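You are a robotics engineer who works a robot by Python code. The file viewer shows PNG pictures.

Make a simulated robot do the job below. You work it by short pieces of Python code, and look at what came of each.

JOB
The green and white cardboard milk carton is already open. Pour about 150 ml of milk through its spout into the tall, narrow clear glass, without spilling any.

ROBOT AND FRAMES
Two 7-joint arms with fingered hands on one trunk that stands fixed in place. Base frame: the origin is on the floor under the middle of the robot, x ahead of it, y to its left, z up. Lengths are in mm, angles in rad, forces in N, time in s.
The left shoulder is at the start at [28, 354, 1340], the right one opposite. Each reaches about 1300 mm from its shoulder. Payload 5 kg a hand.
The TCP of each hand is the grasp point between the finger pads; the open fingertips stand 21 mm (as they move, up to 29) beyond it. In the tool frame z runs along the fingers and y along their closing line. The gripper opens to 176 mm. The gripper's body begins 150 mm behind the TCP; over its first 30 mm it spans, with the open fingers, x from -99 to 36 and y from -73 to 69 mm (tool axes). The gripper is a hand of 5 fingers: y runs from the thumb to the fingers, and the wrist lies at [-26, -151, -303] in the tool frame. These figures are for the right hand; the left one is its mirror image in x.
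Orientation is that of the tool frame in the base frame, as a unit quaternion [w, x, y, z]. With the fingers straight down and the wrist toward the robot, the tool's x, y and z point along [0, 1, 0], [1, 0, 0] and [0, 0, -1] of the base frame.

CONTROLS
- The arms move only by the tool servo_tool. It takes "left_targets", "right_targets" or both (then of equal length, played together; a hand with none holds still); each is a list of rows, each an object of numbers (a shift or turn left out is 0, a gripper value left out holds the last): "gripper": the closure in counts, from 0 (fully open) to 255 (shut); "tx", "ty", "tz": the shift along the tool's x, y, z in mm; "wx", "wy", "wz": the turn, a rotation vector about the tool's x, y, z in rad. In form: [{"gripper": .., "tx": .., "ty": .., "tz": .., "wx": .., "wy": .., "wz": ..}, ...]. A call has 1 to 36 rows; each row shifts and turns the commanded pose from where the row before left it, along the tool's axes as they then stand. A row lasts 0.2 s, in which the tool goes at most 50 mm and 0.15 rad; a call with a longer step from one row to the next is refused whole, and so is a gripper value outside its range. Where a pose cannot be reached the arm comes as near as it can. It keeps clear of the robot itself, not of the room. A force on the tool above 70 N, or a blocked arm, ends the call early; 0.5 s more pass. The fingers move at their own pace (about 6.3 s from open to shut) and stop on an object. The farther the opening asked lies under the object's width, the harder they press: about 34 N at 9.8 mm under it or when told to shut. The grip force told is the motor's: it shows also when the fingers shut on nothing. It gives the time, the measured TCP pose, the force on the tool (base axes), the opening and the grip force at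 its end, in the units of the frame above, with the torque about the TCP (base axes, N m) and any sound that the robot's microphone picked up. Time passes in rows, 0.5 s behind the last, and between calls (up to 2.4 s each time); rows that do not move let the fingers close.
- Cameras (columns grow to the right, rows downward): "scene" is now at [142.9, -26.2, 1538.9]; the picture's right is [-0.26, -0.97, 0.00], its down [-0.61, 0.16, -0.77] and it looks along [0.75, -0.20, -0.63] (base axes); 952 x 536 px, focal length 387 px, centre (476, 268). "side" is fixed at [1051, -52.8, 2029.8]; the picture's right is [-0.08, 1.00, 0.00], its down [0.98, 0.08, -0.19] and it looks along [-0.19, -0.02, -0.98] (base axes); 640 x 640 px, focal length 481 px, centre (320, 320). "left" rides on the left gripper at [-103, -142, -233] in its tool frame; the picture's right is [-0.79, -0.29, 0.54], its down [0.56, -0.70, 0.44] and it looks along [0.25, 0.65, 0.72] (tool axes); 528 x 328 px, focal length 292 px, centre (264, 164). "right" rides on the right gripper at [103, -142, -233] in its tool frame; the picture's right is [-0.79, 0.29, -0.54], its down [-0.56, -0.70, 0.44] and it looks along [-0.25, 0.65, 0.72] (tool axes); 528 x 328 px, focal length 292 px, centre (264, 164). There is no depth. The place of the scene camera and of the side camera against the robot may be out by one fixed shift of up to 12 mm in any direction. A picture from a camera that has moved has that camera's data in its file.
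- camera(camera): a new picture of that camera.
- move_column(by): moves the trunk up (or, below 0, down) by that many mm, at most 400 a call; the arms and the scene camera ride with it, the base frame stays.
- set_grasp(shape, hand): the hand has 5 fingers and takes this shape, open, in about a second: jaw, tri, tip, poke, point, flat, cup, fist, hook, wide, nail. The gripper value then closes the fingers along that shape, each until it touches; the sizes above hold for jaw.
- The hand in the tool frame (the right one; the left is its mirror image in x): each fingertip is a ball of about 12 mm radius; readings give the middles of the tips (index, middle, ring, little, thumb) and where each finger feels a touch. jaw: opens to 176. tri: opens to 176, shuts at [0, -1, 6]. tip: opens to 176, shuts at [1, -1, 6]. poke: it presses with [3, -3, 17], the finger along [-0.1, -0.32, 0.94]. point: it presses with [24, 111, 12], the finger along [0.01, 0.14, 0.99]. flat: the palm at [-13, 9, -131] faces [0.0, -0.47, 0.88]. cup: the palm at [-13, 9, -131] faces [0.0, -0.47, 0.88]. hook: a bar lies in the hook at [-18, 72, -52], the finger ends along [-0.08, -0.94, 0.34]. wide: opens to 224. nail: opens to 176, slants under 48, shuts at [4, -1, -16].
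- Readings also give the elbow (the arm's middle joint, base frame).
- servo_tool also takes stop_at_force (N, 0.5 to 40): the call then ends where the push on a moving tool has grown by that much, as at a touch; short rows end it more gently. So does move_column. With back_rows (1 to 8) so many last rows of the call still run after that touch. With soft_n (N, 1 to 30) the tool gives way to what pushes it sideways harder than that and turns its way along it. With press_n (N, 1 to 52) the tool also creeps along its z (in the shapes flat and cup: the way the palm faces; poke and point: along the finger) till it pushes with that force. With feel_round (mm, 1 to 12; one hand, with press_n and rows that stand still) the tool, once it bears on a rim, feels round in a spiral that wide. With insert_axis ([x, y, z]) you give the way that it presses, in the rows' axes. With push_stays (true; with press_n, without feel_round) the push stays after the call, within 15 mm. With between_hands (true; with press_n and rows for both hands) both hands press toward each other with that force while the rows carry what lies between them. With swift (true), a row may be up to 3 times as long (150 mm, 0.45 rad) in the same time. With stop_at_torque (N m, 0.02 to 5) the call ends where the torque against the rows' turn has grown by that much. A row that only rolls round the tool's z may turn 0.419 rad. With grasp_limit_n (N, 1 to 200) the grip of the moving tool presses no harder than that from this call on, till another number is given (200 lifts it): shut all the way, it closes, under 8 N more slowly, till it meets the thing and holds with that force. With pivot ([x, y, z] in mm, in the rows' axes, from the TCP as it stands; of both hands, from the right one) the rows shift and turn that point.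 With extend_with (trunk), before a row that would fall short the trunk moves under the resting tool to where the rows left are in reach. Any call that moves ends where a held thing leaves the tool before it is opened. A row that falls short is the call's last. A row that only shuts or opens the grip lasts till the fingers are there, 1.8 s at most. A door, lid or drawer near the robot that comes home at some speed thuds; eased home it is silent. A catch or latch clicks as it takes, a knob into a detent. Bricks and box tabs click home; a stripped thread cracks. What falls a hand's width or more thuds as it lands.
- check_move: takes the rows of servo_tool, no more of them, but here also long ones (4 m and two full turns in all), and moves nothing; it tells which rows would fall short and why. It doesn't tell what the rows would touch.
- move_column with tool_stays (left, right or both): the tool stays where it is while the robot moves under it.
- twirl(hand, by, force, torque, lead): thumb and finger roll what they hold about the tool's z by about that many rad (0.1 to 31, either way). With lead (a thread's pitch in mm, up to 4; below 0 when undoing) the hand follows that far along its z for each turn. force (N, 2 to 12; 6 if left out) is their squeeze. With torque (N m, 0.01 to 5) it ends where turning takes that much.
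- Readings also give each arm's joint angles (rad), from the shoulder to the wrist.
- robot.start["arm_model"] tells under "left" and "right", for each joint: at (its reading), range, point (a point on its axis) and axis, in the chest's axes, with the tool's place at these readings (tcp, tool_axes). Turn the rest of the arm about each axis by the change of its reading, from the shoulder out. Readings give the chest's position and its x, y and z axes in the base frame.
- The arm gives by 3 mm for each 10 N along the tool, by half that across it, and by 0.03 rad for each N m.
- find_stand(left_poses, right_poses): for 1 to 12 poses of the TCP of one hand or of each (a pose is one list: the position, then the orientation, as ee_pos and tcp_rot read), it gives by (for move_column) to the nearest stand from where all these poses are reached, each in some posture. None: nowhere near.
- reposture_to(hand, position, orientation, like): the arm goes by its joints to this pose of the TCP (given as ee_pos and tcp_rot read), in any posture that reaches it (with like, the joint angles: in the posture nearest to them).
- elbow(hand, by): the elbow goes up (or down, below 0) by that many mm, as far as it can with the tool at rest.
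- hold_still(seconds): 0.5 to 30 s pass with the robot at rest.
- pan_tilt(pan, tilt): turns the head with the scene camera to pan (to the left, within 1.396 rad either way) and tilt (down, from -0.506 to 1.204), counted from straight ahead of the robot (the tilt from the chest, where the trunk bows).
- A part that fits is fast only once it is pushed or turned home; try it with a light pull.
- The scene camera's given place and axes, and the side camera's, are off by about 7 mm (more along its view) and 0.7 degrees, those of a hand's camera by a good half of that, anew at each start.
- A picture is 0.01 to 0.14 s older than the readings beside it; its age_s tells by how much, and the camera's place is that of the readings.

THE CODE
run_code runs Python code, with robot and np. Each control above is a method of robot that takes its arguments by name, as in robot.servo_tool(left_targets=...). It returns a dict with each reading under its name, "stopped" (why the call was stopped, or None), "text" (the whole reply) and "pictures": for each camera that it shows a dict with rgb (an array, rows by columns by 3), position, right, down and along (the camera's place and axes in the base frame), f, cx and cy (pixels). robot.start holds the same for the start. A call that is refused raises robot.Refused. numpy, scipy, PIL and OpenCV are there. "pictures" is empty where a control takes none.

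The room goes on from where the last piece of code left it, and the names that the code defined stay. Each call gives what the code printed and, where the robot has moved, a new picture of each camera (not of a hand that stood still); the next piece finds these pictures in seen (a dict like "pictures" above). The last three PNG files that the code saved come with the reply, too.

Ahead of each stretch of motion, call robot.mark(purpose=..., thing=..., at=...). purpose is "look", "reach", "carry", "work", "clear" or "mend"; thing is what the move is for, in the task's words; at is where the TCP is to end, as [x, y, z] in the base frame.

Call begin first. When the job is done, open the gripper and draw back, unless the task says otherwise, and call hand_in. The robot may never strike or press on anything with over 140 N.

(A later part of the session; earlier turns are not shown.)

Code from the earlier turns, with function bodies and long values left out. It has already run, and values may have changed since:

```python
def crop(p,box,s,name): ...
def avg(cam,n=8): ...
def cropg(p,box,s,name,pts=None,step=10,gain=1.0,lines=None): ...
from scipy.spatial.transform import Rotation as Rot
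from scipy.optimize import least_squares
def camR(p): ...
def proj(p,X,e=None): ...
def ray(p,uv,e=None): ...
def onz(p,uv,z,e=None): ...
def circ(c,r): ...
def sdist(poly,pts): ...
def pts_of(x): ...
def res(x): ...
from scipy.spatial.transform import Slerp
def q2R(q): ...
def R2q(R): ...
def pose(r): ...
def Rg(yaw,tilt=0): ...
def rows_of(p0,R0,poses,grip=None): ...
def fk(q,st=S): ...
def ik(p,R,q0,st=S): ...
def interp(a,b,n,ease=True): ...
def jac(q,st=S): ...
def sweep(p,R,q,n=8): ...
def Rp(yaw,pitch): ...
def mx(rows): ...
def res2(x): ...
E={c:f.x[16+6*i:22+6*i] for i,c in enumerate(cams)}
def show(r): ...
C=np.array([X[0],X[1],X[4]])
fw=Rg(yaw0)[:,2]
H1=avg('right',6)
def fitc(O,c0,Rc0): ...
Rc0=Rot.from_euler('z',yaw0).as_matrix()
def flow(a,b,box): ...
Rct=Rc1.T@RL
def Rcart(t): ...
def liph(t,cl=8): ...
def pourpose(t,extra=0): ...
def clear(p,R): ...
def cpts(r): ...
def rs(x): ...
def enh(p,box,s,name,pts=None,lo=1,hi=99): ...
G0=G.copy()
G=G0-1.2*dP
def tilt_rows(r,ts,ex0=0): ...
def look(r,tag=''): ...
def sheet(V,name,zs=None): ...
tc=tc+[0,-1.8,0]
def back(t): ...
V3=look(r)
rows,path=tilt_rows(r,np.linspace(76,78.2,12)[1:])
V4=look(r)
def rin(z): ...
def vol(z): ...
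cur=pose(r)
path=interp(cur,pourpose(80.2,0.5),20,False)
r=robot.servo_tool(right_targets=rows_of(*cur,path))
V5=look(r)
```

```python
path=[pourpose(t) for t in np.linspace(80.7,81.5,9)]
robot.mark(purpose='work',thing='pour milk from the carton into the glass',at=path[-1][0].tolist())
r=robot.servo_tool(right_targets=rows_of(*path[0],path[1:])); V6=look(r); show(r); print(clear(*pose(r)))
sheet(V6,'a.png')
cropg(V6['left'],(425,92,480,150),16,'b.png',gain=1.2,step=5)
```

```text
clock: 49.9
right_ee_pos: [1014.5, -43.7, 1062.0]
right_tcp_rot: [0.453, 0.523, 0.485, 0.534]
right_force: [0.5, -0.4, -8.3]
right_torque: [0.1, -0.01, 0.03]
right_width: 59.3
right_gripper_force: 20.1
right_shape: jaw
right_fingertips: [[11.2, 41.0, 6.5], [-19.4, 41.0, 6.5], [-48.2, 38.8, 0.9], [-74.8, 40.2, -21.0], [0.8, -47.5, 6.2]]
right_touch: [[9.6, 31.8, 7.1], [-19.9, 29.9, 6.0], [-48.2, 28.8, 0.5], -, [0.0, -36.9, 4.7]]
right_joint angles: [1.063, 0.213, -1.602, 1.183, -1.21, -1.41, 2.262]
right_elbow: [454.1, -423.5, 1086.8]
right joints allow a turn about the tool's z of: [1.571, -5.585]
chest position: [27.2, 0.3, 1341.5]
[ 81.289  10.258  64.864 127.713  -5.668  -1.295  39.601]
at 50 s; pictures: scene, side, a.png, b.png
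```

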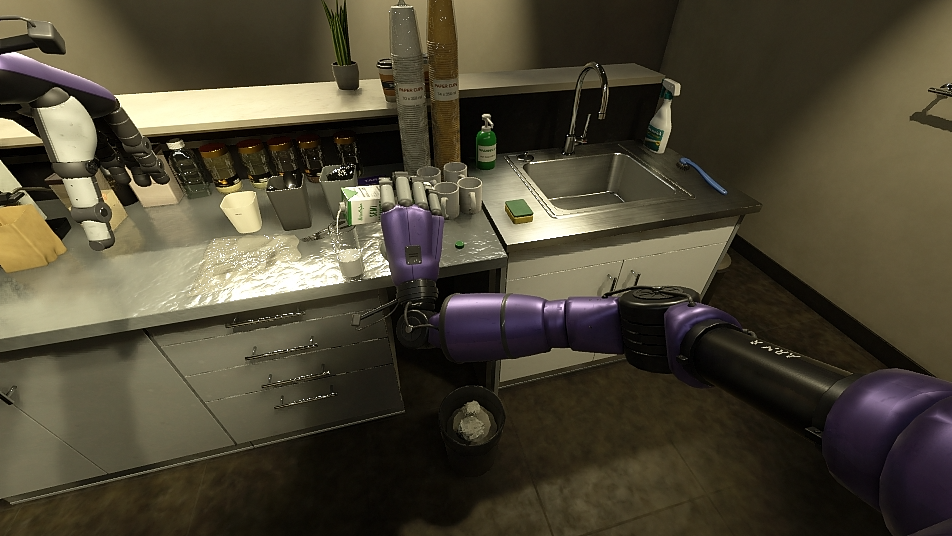

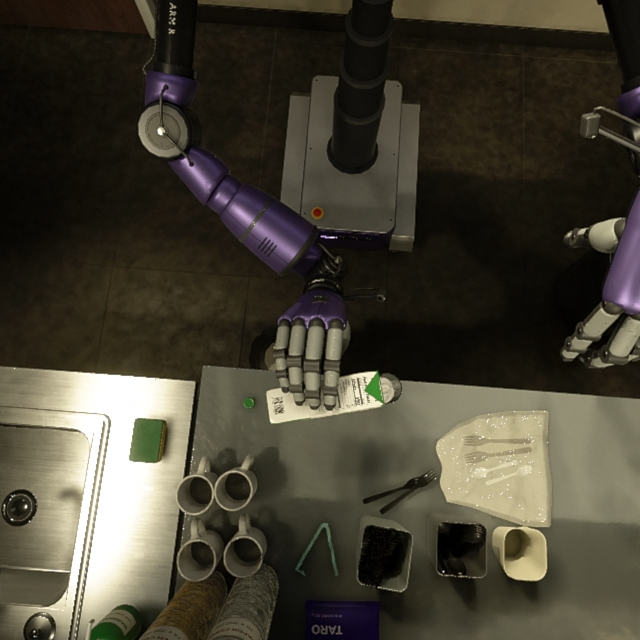

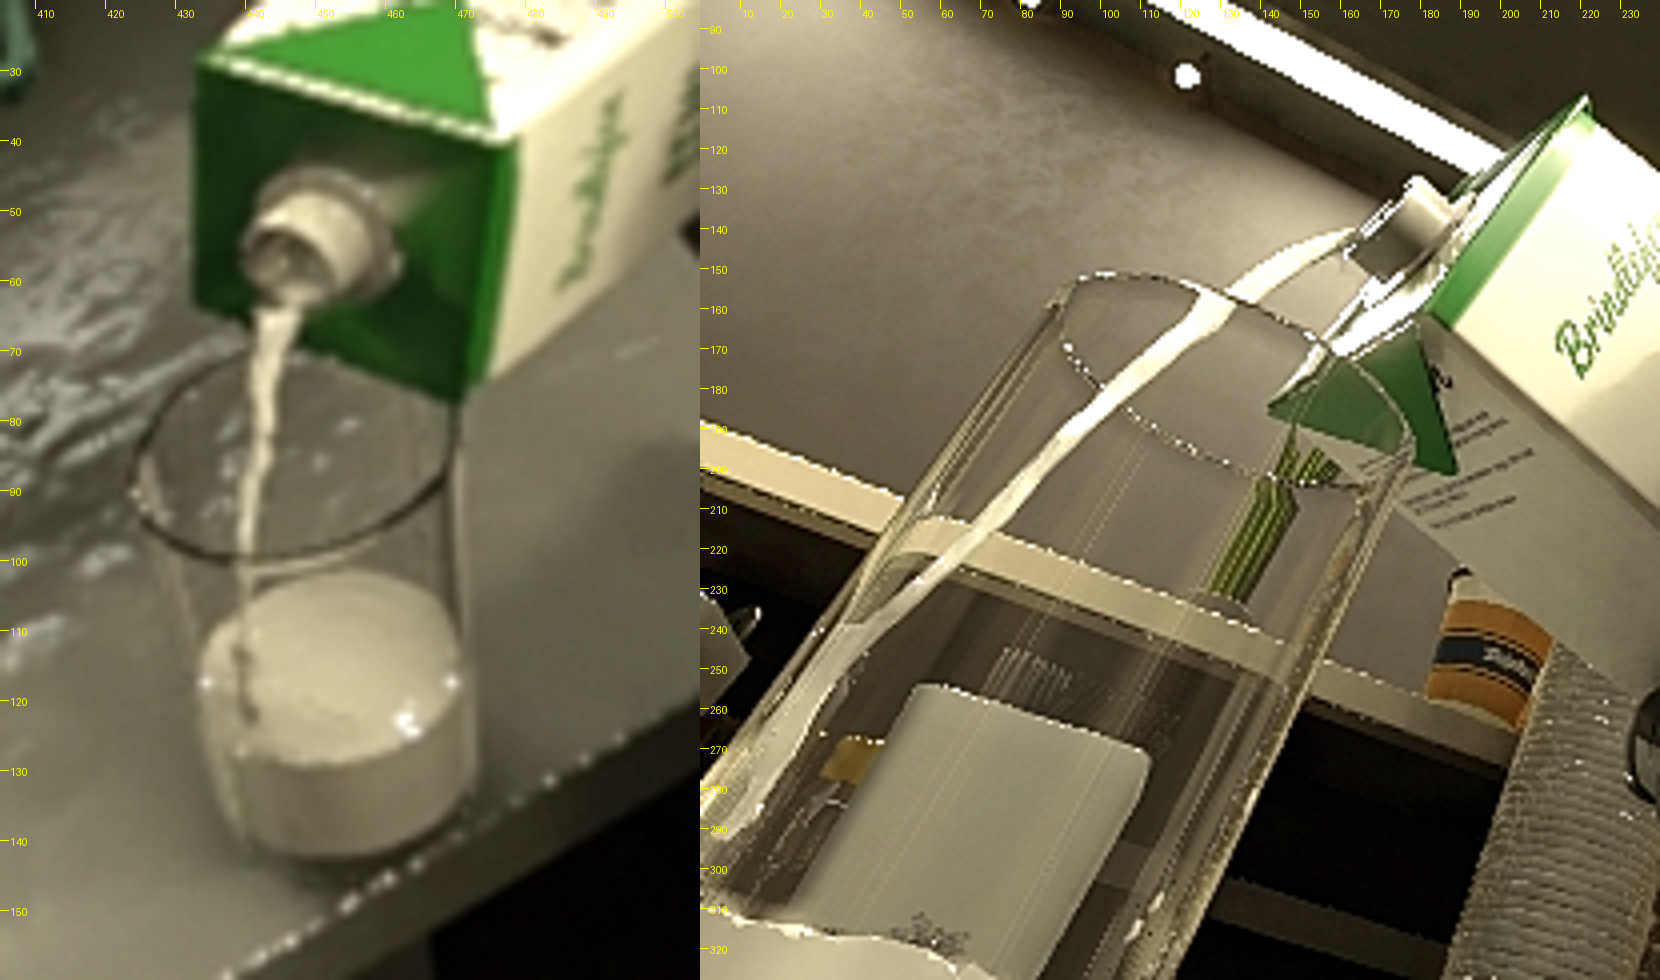

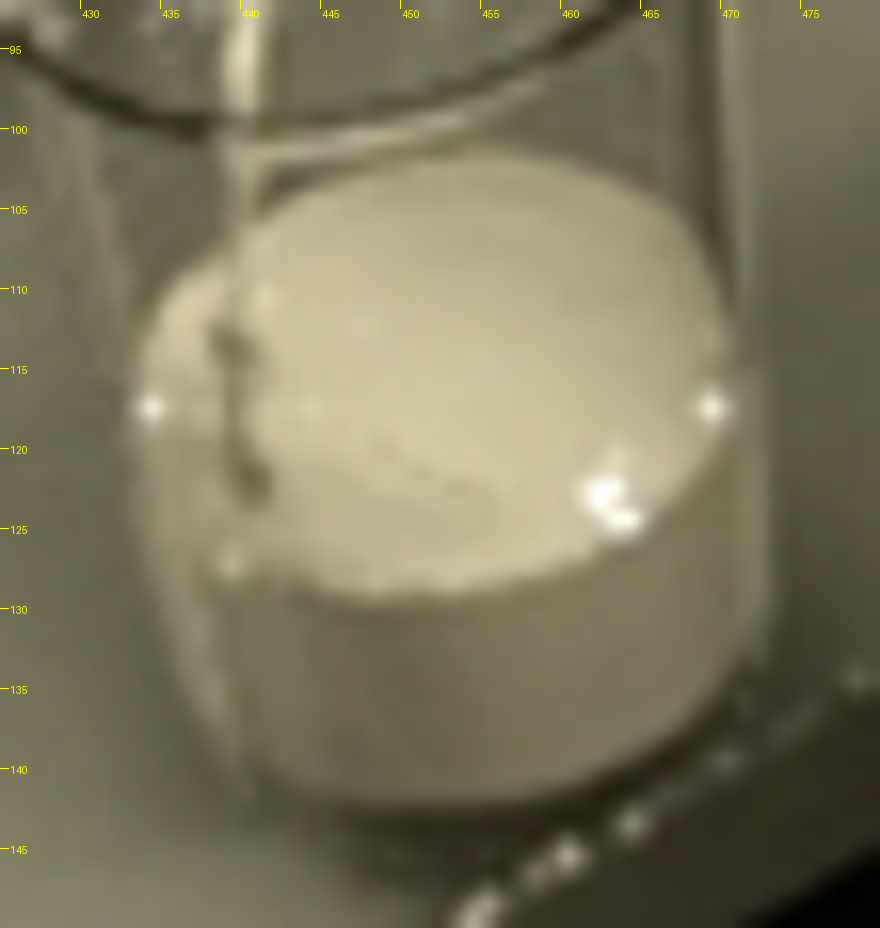

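```python
ts=list(np.linspace(81.3,82.1,10))+[80,76,71,66,62,60]
path=[pourpose(t) for t in ts]
robot.mark(purpose='work',thing='pour milk from the carton into the glass',at=path[-1][0].tolist())
r=robot.servo_tool(right_targets=rows_of(*path[0],path[1:])); show(r); print(clear(*pose(r)))
W2=robot.hold_still(seconds=4); print(W2['right_mean force'])
V7={c:avg(c,4) for c in ['right','left','side','scene']}
sheet(V7,'a.png')
cropg(V7['left'],(425,92,480,150),16,'b.png',gain=1.2,step=5)
cropg(V7['scene'],(320,215,385,290),14,'c.png',gain=1.0,step=5)
```

```text
clock: 54.0
right_ee_pos: [1013.1, -37.5, 1032.5]
right_tcp_rot: [0.331, 0.62, 0.399, 0.588]
right_force: [-0.3, 0.8, -8.1]
right_torque: [0.17, 0.02, 0.0]
right_width: 59.3
right_gripper_force: 20.6
right_shape: jaw
right_fingertips: [[11.2, 41.0, 6.5], [-19.4, 41.0, 6.5], [-48.2, 38.8, 0.9], [-74.8, 40.2, -21.0], [0.8, -47.5, 6.2]]
right_touch: [[10.4, 32.2, 7.1], [-18.7, 29.5, 6.1], [-48.2, 28.8, 0.1], -, [0.4, -36.9, 4.6]]
right_joint angles: [0.984, 0.122, -1.48, 1.136, -1.107, -1.471, 2.456]
right_elbow: [439.7, -379.6, 1053.7]
right joints allow a turn about the tool's z of: [1.396, -2.793]
chest position: [27.7, -0.2, 1340.1]
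[59.934 10.639 37.454 63.684 -9.699 -0.657 53.68 ]
[-0.02, -0.07, -7.36]
at 58 s; pictures: scene, right, side, a.png, b.png, c.png
```

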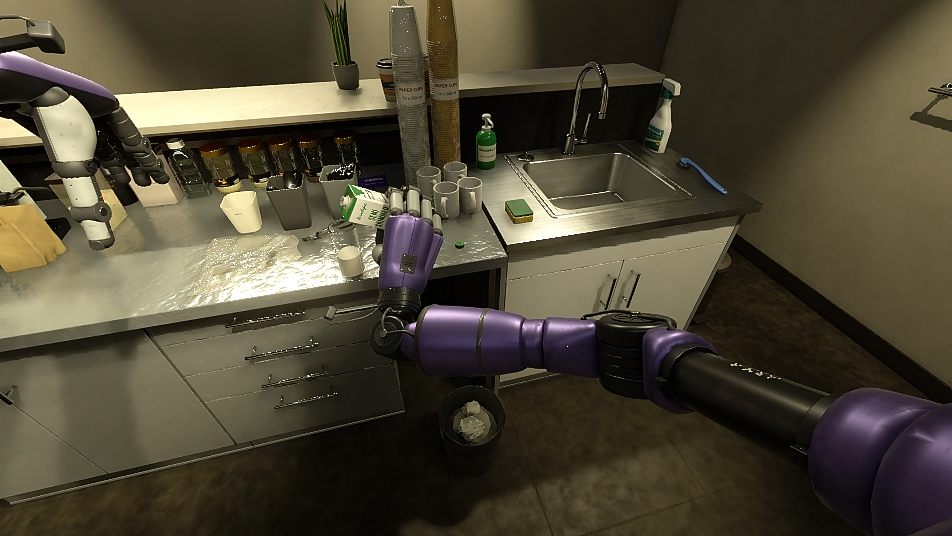

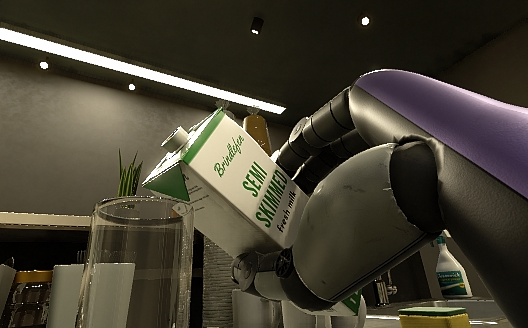

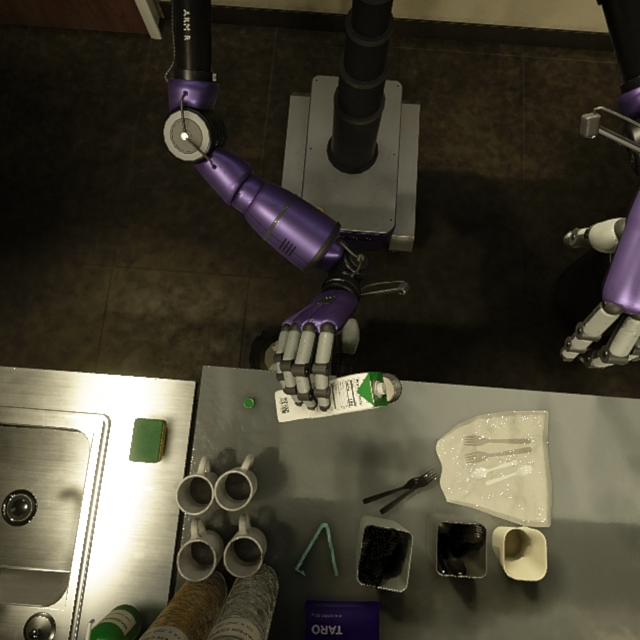

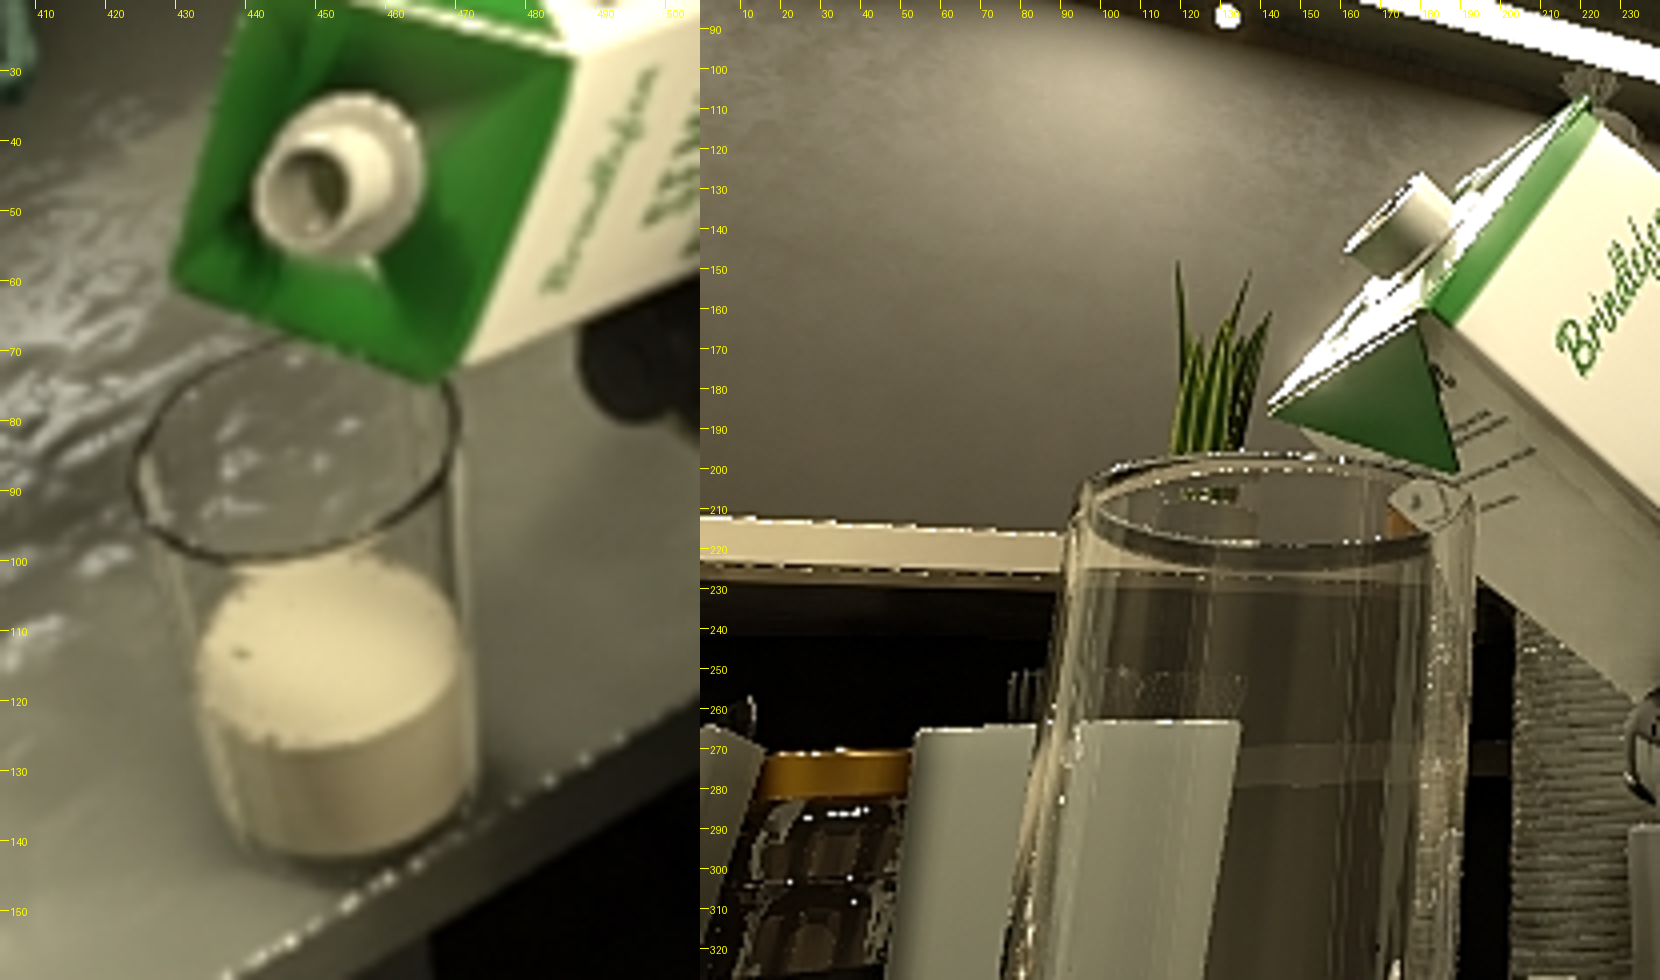

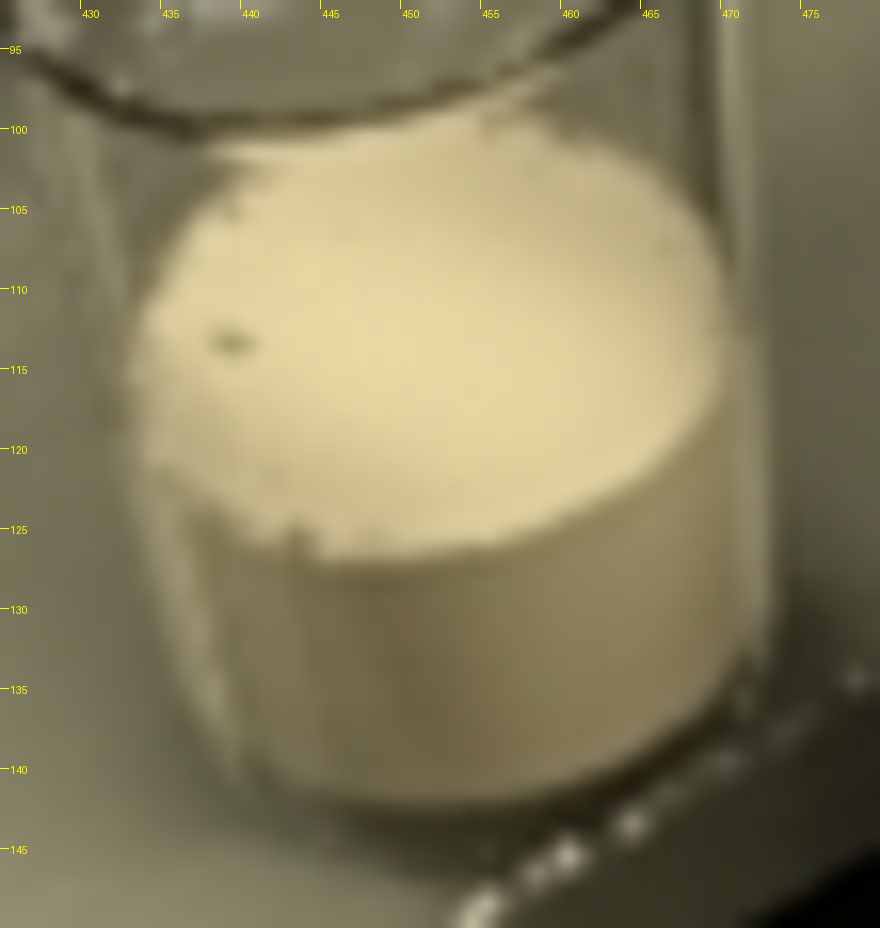

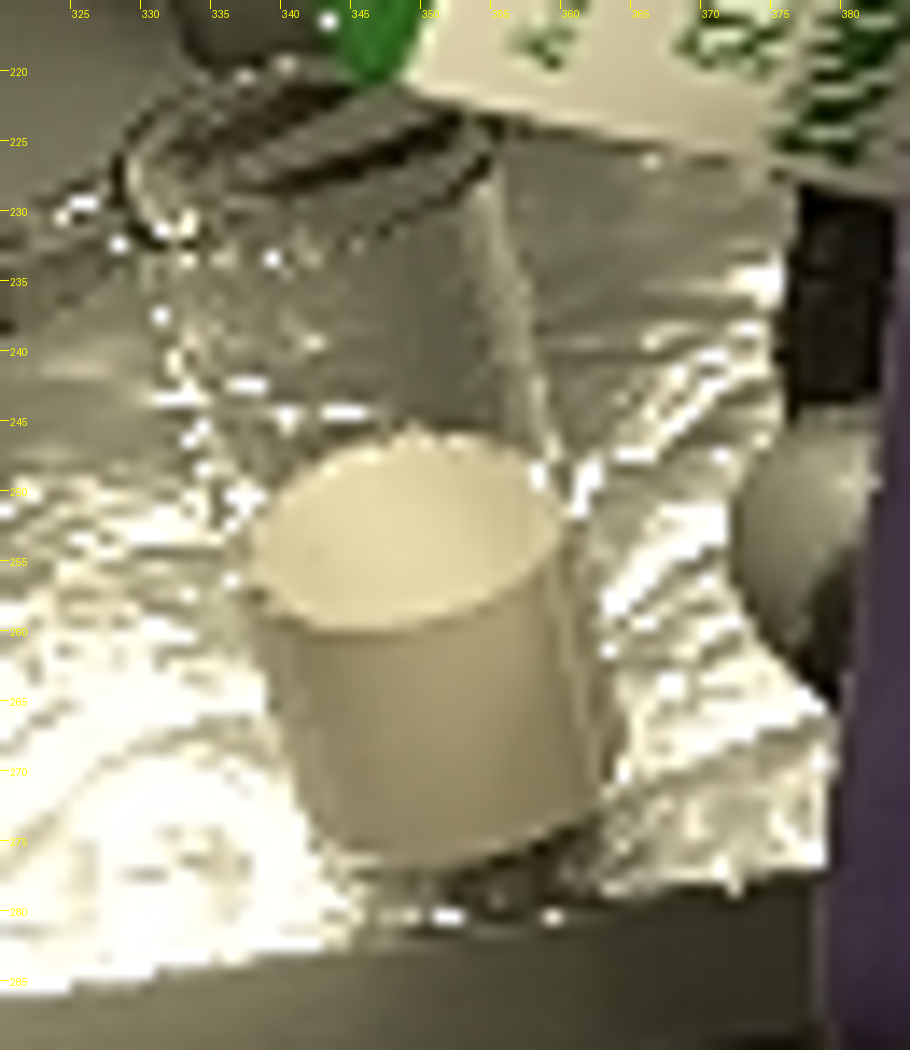

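```python
tL=np.array([(425+a/16,92+b/16) for a,b in [(380,560),(500,545),(600,505),(680,450),(722,380),(720,280),(670,190),(600,145),(250,537),(180,490),(135,400),(150,290),(200,215)]])
bL=np.array([(425+a/16,92+b/16) for a,b in [(440,805),(340,797),(540,790),(640,750),(700,708),(280,775)]])
rL_=np.array([(405+a/7,20+b/7) for a,b in [(135,470),(160,530),(245,560),(350,540),(420,495),(457,425),(185,390),(240,355)]])
tS=np.array([(320+a/14,215+b/14) for a,b in [(350,630),(430,620),(500,592),(555,540),(530,465),(440,432),(350,450),(280,500),(248,560),(285,615)]])
bS=np.array([(320+a/14,215+b/14) for a,b in [(410,868),(480,858),(550,830),(600,800),(350,858)]])
rS_=np.array([(320+a/14,215+b/14) for a,b in [(120,175),(150,235),(350,245),(440,200),(490,150),(160,110)]])
def rs(x):
    zt,rt,zb,rb=x[:4]; o=[]
    for cam,t_,b_,r_,off in (('left',tL,bL,rL_,x[4:6]),('scene',tS,bS,rS_,x[6:8])):
        for z,rr,pp in ((zt,rt,t_),(zb,rb,b_),(G0[2],x[8],r_)):
            o+=list(sdist(proj(V7[cam],circ([G0[0],G0[1],z],rr),E[cam])+off,pp))
    return np.r_[o,(rb-(rt-0.6))/1.0]
f=least_squares(rs,[945,28.8,888,28.2,0,0,0,0,31.2]); print(f.x,f.fun.std())
zt,rt,zb,rb=f.x[:4]; print('ml',np.pi*(zt-zb)*(rt*rt+rt*rb+rb*rb)/3000)
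```

```text
[945.44   28.724 889.563  28.421  -0.411  -0.086   0.059  -0.222  31.103] 0.3300998754852314
ml 143.31325615613463
at 58 s; pictures: none, as the robot has not moved
```

```python
print(flow(H1,V7['right'],(212,130,250,180)),flow(H1,V7['right'],(245,160,290,228)))
cur=pose(W2)
tcu=tc+[0,1.2,0]
fin=(C+[0,0,9]+Rc0@tcu,Rc0@Rct)
n=20; s=np.arange(1,n+1)/n; s=s*s*(3-2*s)
c1_=cur[0]+[5,-8,0]; c2_=fin[0]+[0,0,30]
sl=Slerp([0,1],Rot.from_matrix([cur[1],fin[1]]))
sr=np.minimum(np.arange(1,n+1)/(n-2),1); sr=sr*sr*(3-2*sr)
path=[((1-u)**3*cur[0]+3*u*(1-u)**2*c1_+3*u*u*(1-u)*c2_+u**3*fin[0],sl(min(v,1)).as_matrix()) for u,v in zip(s,sr)]
cl=np.array([clear(*a) for a in path]); print(cl[:,:4])
assert np.nanmin(cl[:,1:4])>8
rows=rows_of(*cur,path)
t=robot.check_move(right_targets=rows)['text']; assert t.startswith('every row'),t
robot.mark(purpose='carry',thing='milk carton',at=(fin[0]-[0,0,9]).tolist())
r=robot.servo_tool(right_targets=rows); show(r); print(fin[0],R2q(fin[1]))
N={c:avg(c,4) for c in ['right','left','side']}
print(flow(H1,N['right'],(212,130,250,180)),flow(H1,N['right'],(245,160,290,228)))
cropg(N['side'],(260,365,410,460),8,'a.png',gain=1.3,pts=proj(N['side'],cpts(r),E['side']))
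cropg(N['left'],(400,0,528,160),7,'b.png',gain=1.3,pts=proj(N['left'],cpts(r),E['left']))
```

```text
(array([-1.705,  1.665]), 0.895) (array([-1.382,  2.369]), 0.714)
[[ 59.508  11.211  37.324  63.002]
 [ 57.984  13.511  36.488  60.964]
 [ 55.596  17.194  35.299  57.893]
 [ 52.466  22.163  34.097  54.092]
 [ 48.718  28.32   33.044  49.869]
 [ 44.477  35.532  32.568  45.511]
 [ 39.864  43.603  32.688  41.256]
 [ 35.005  52.253  33.779  37.284]
 [ 30.022  61.124  35.788  33.701]
 [ 25.039  69.809  38.399  30.538]
 [ 20.179  77.903  38.546  27.762]
 [ 15.567  85.067  39.437  25.286]
 [ 11.325  91.194  40.921  22.996]
 [  7.577  96.1    42.584  20.774]
 [  4.448  99.74   44.263  18.525]
 [  2.059 102.221  45.546  16.199]
 [  0.535 103.684  46.383  13.811]
 [  0.    104.285  46.778  11.451]
 [  0.    104.389  46.85    9.648]
 [  0.    104.396  46.853   9.   ]]
clock: 62.5
right_ee_pos: [1071.5, -74.9, 1003.2]
right_tcp_rot: [-0.064, 0.768, 0.104, 0.628]
right_force: [0.3, -0.4, -7.6]
right_torque: [0.0, 0.03, -0.01]
right_width: 57.5
right_gripper_force: 20.2
right_shape: jaw
right_fingertips: [[9.7, 41.7, 6.7], [-20.7, 40.7, 7.1], [-49.2, 39.9, 0.4], [-74.8, 40.2, -21.0], [0.1, -45.5, 6.4]]
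right_touch: [[10.5, 32.1, 6.2], [-19.5, 30.9, 6.8], [-48.3, 29.7, -0.4], -, [0.5, -36.4, 5.0]]
right_joint angles: [0.901, 0.049, -1.047, 1.185, -0.667, -1.335, 2.876]
right_elbow: [424.0, -350.7, 1033.6]
right joints allow a turn about the tool's z of: [1.222, -3.84]
chest position: [27.8, -0.0, 1340.1]
[1073.122  -76.379 1002.139] [np.float64(-0.06301692871299301), np.float64(0.7695825026791214), np.float64(0.1022335652288718), np.float64(0.6271522434037176)]
(array([-0.413,  1.432]), 0.985) (array([-0.565,  1.82 ]), 0.987)
at 62 s; pictures: scene, right, side, a.png, b.png
```

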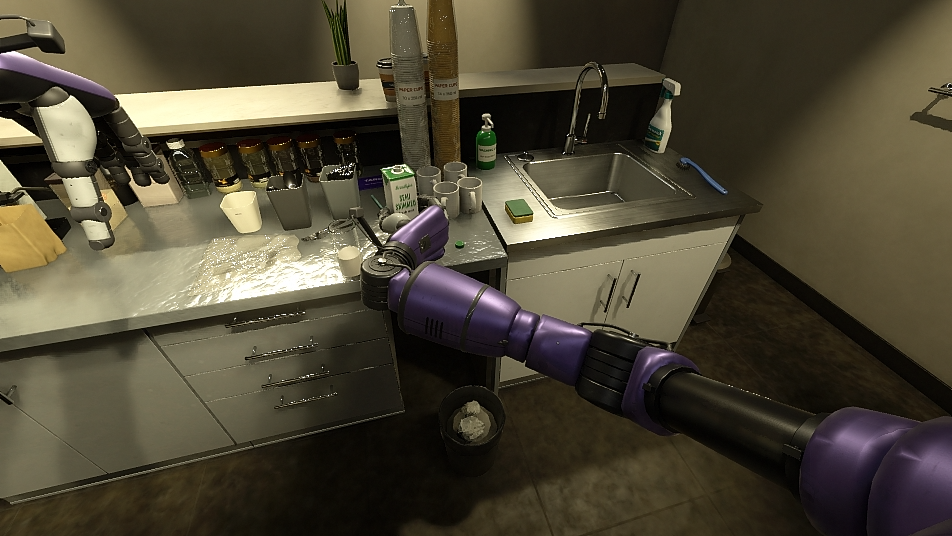

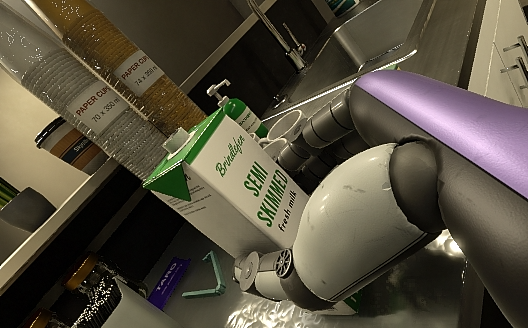

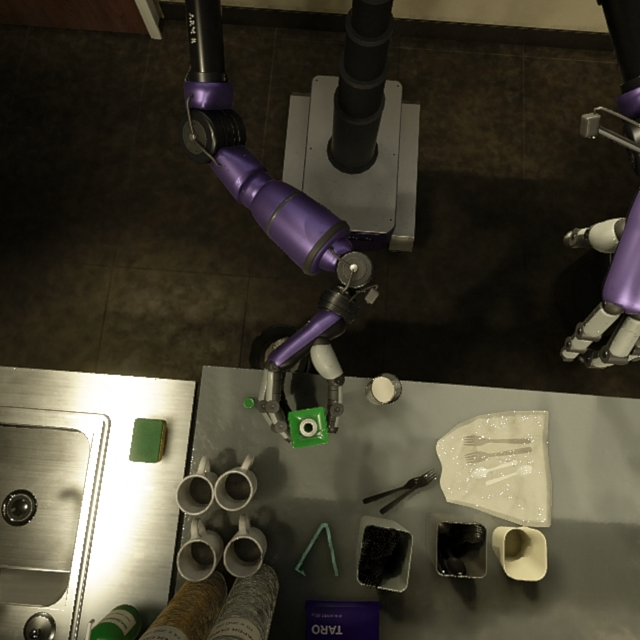

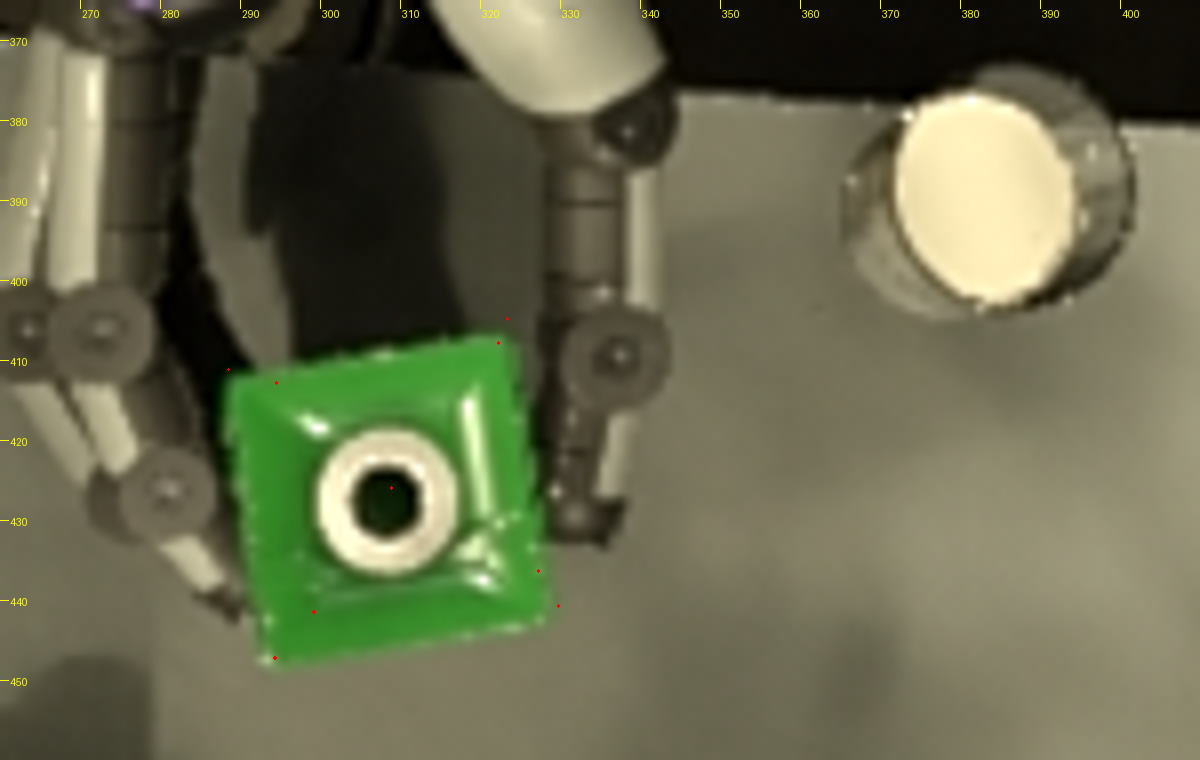

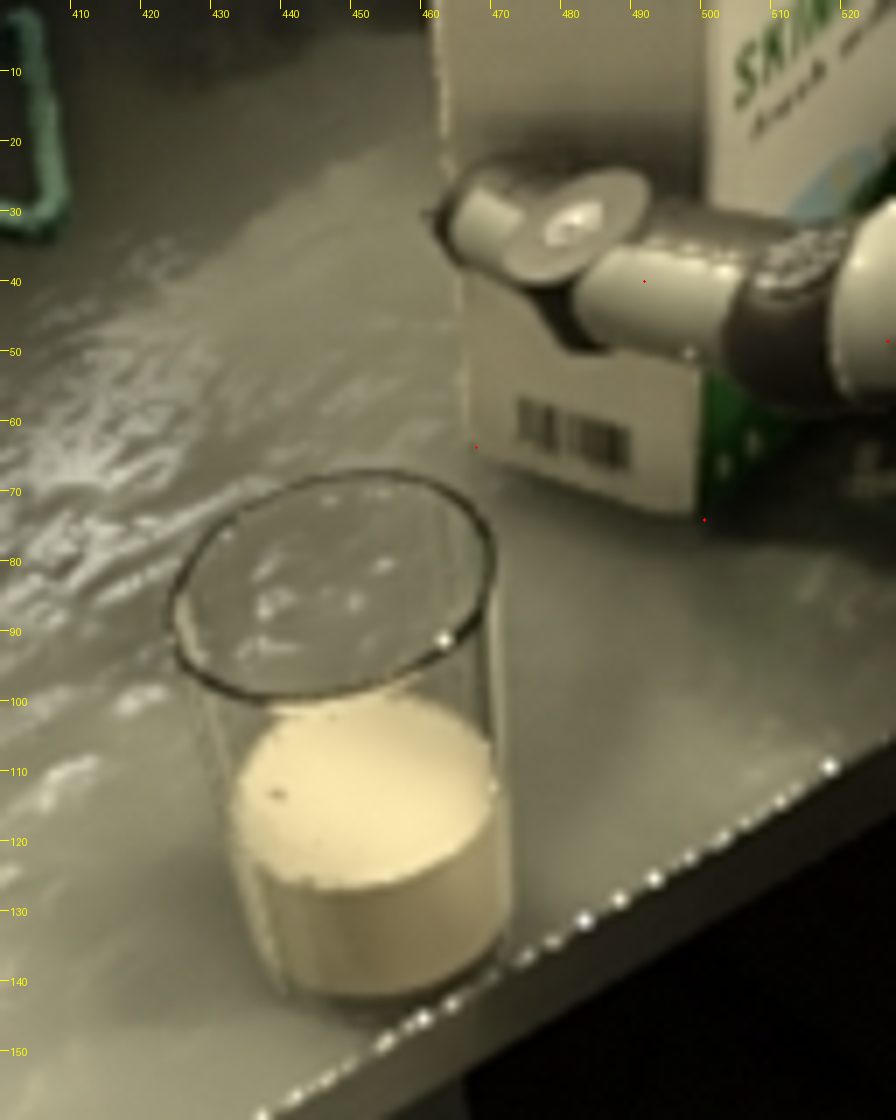

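```python
cur=pose(r); path=[(cur[0]-[0,0,d],cur[1]) for d in (2.5,5,7,8.5,10,11,12,13,14)]
robot.mark(purpose='carry',thing='milk carton',at=(cur[0]-[0,0,10.5]).tolist())
r=robot.servo_tool(right_targets=rows_of(*cur,path),stop_at_force=6); show(r); print(r['stopped'])
```

```text
clock: 64.8
right_ee_pos: [1072.8, -75.2, 992.3]
right_tcp_rot: [-0.063, 0.768, 0.105, 0.628]
right_force: [1.3, 1.0, -3.3]
right_torque: [-0.02, -0.1, 0.0]
right_width: 57.4
right_gripper_force: 19.9
right_shape: jaw
right_fingertips: [[9.7, 41.7, 6.7], [-20.7, 40.7, 7.1], [-49.2, 39.9, 0.4], [-74.8, 40.2, -21.0], [0.5, -45.8, 6.0]]
right_touch: [[10.1, 32.4, 7.7], [-18.6, 31.8, 6.3], [-48.5, 29.2, -0.6], -, [-0.1, -36.6, 6.4]]
right_joint angles: [0.894, 0.045, -1.047, 1.166, -0.681, -1.323, 2.89]
right_elbow: [419.9, -343.8, 1028.3]
right joints allow a turn about the tool's z of: [1.222, -4.014]
chest position: [27.4, -0.2, 1340.1]
stopped in row 9 (right hand): the force on the tool changed by as much as was asked; the commanded pose now lies on the row's line, as far along as the tool got
stopped in row 9 (right hand): the force on the tool changed by as much as was asked; the commanded pose now lies on the row's line, as far along as the tool got
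at 65 s; pictures: scene, right, side
```

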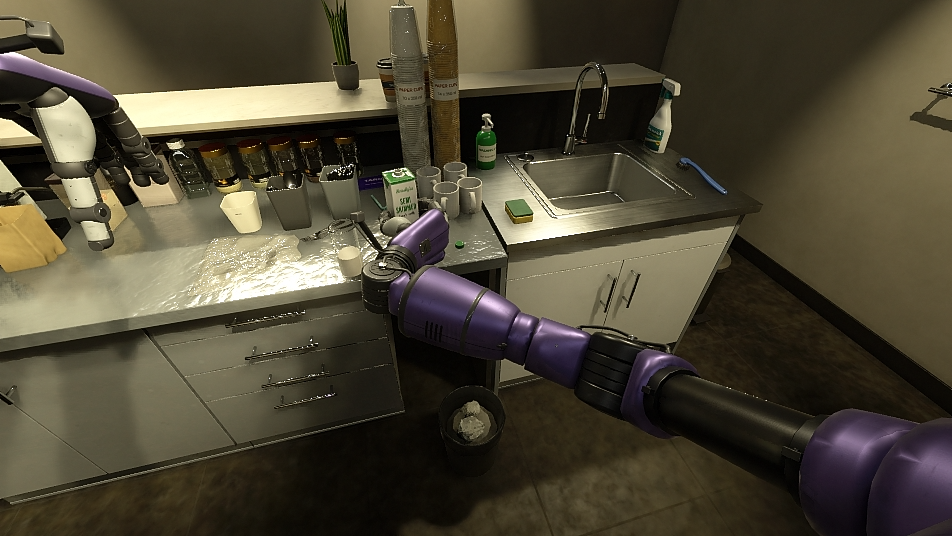

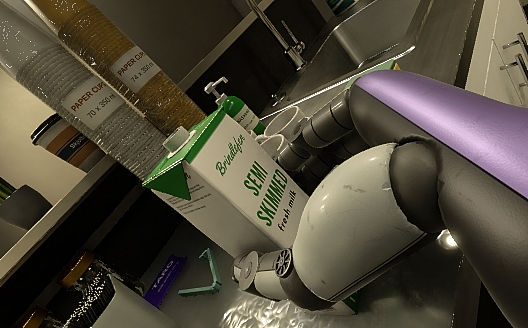

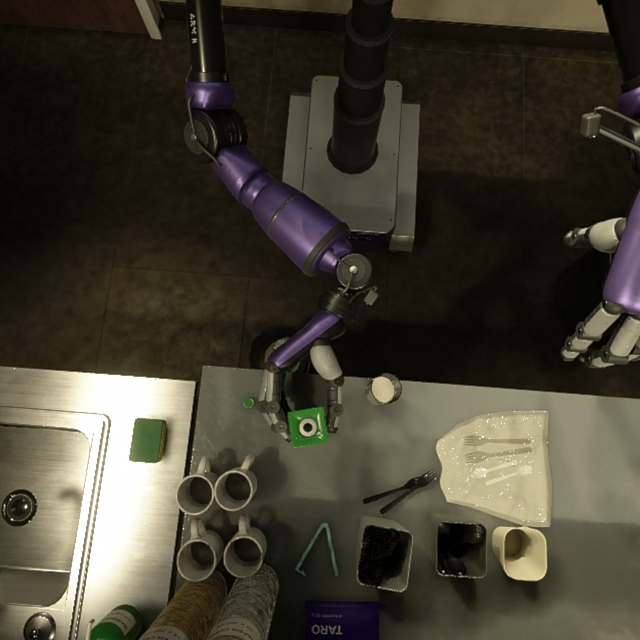

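```python
cur=pose(r); n=14; s=np.arange(1,n+1)/n; s=s*s*(3-2*s)
end=cur[0]-220*fw+[0,-30,80]; ctl=cur[0]-140*fw+[0,0,10]
path=[((1-u)**2*cur[0]+2*u*(1-u)*ctl+u*u*end,cur[1]) for u in s]
rows=[dict(gripper=105)]+rows_of(*cur,path,grip=np.linspace(98,0,n))
t=robot.check_move(right_targets=rows)['text']; assert t.startswith('every row'),t
robot.mark(purpose='clear',thing='milk carton',at=end.tolist())
r=robot.servo_tool(right_targets=rows); show(r)
F={c:avg(c,5) for c in ['right','left','side','scene']}
cropg(F['side'],(230,350,430,470),6,'a.png',gain=1.3)
cropg(F['left'],(380,0,528,180),6,'b.png',gain=1.3)
cropg(F['scene'],(300,150,500,300),6,'c.png')
```

```text
clock: 70.2
right_ee_pos: [861.2, -158.1, 1072.6]
right_tcp_rot: [-0.061, 0.77, 0.103, 0.627]
right_force: [-0.2, 0.2, -0.2]
right_torque: [0.0, -0.1, -0.02]
right_width: 168.3
right_gripper_force: 0.2
right_shape: jaw
right_fingertips: [[9.7, 99.9, 6.1], [-18.8, 100.5, 6.7], [-48.2, 101.3, 1.1], [-74.9, 96.7, -32.0], [-1.4, -101.7, 4.2]]
right_joint angles: [0.67, 0.318, -1.011, 1.943, -0.707, -1.663, 2.616]
right_elbow: [331.8, -478.3, 965.4]
right joints allow a turn about the tool's z of: [1.571, -3.665]
chest position: [26.9, 0.0, 1340.6]
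at 73 s; pictures: scene, right, side, a.png, b.png, c.png
```

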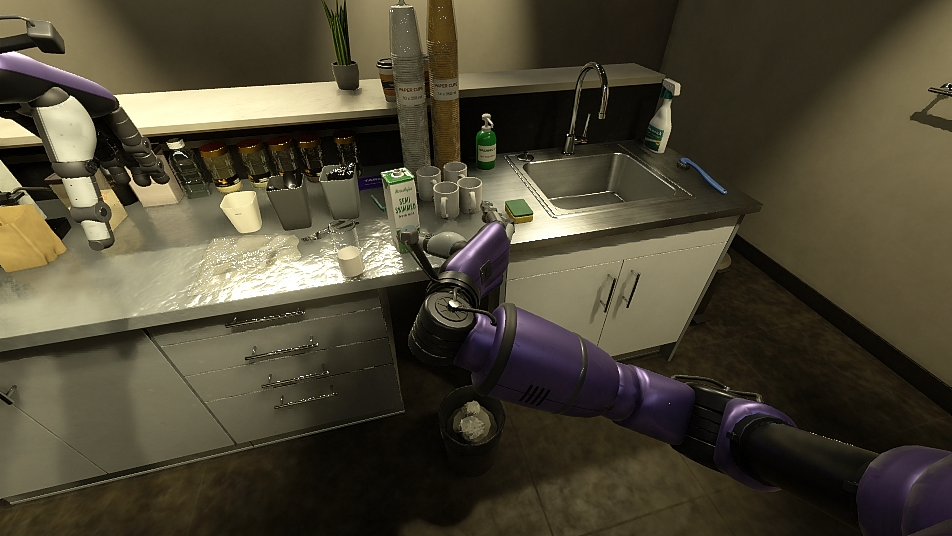

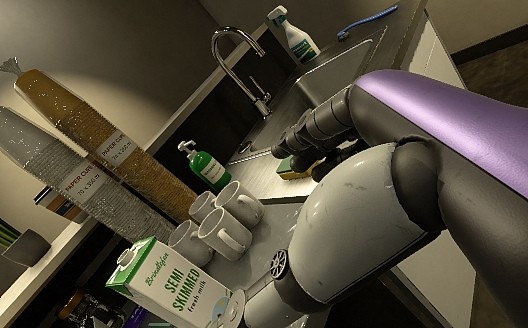

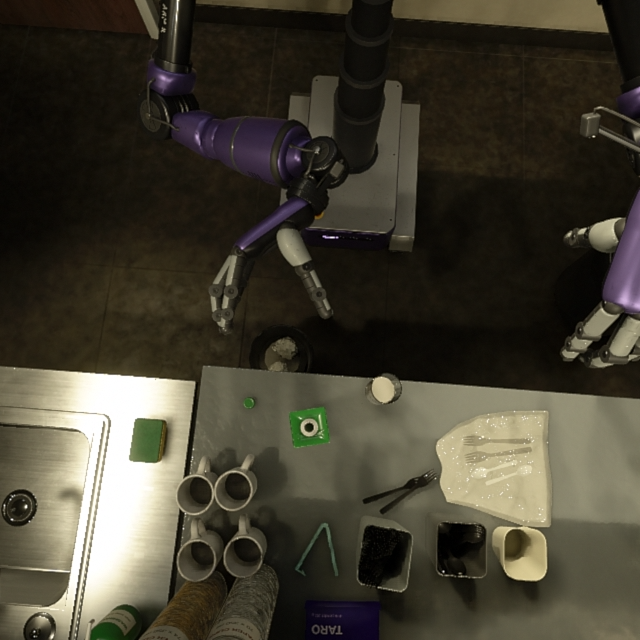

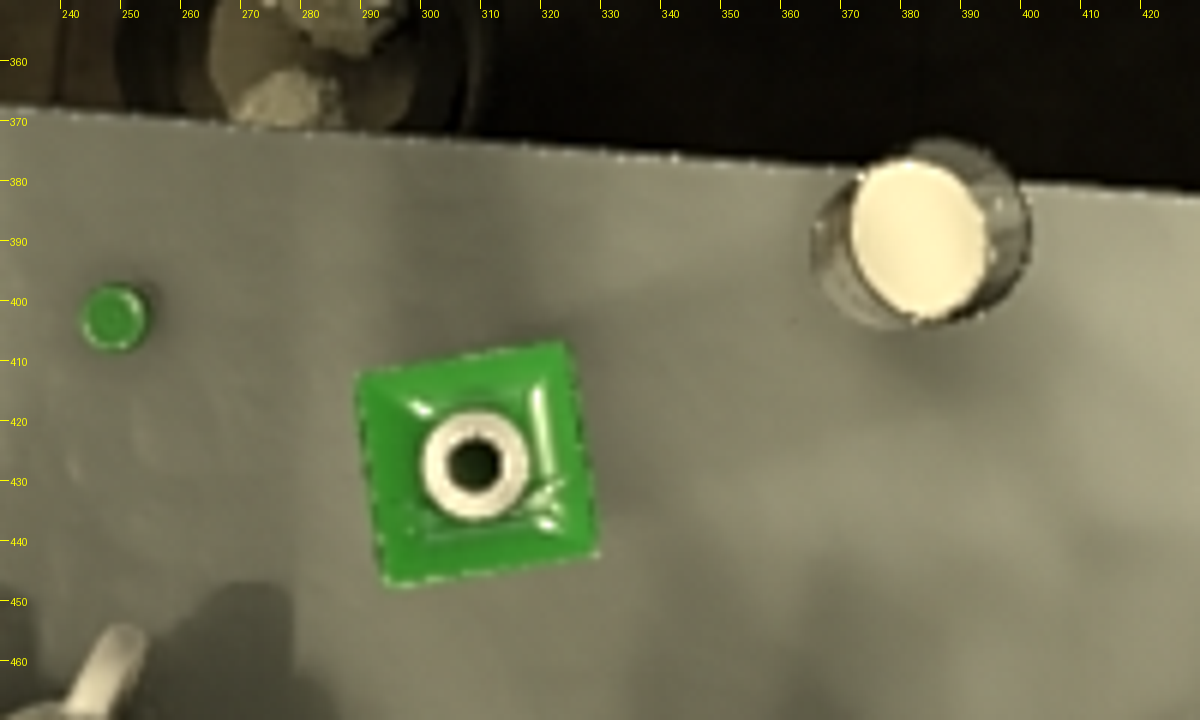

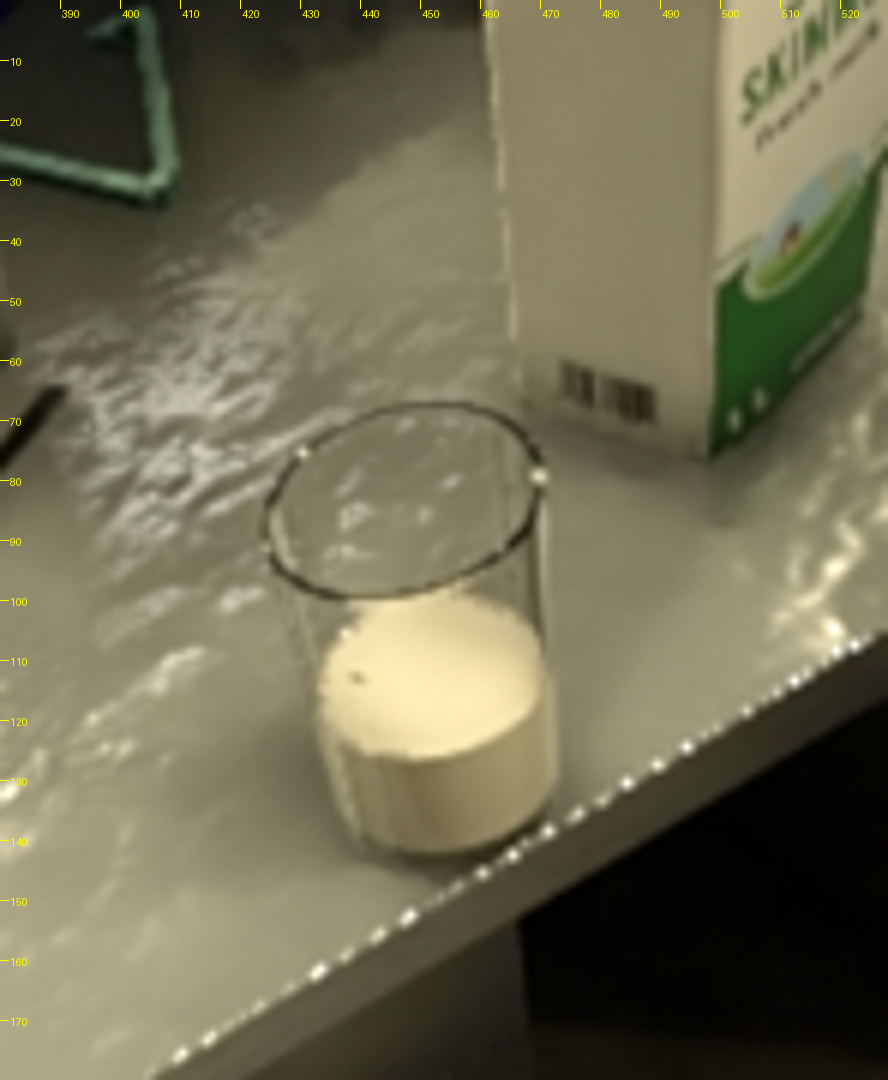

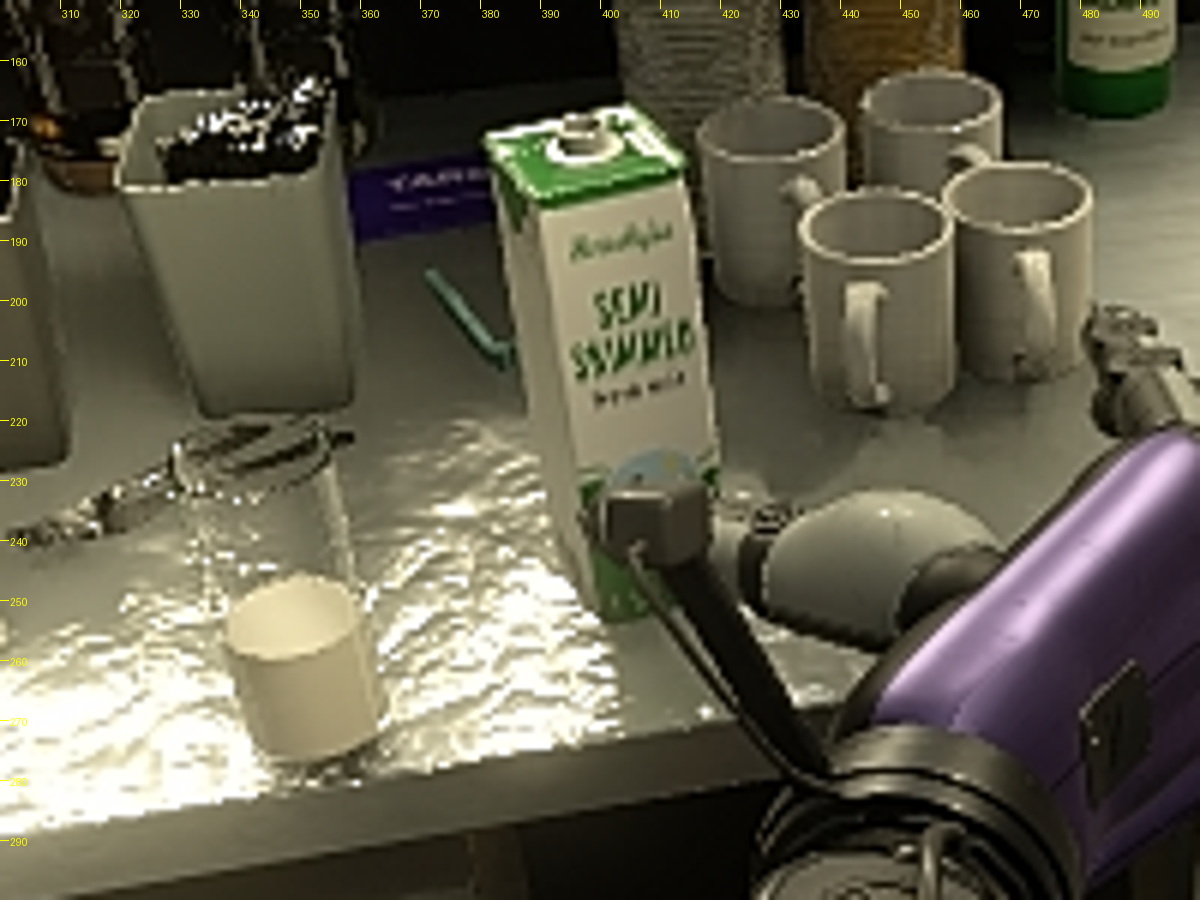

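Request:
hand_in()

```text
Handed in.
```

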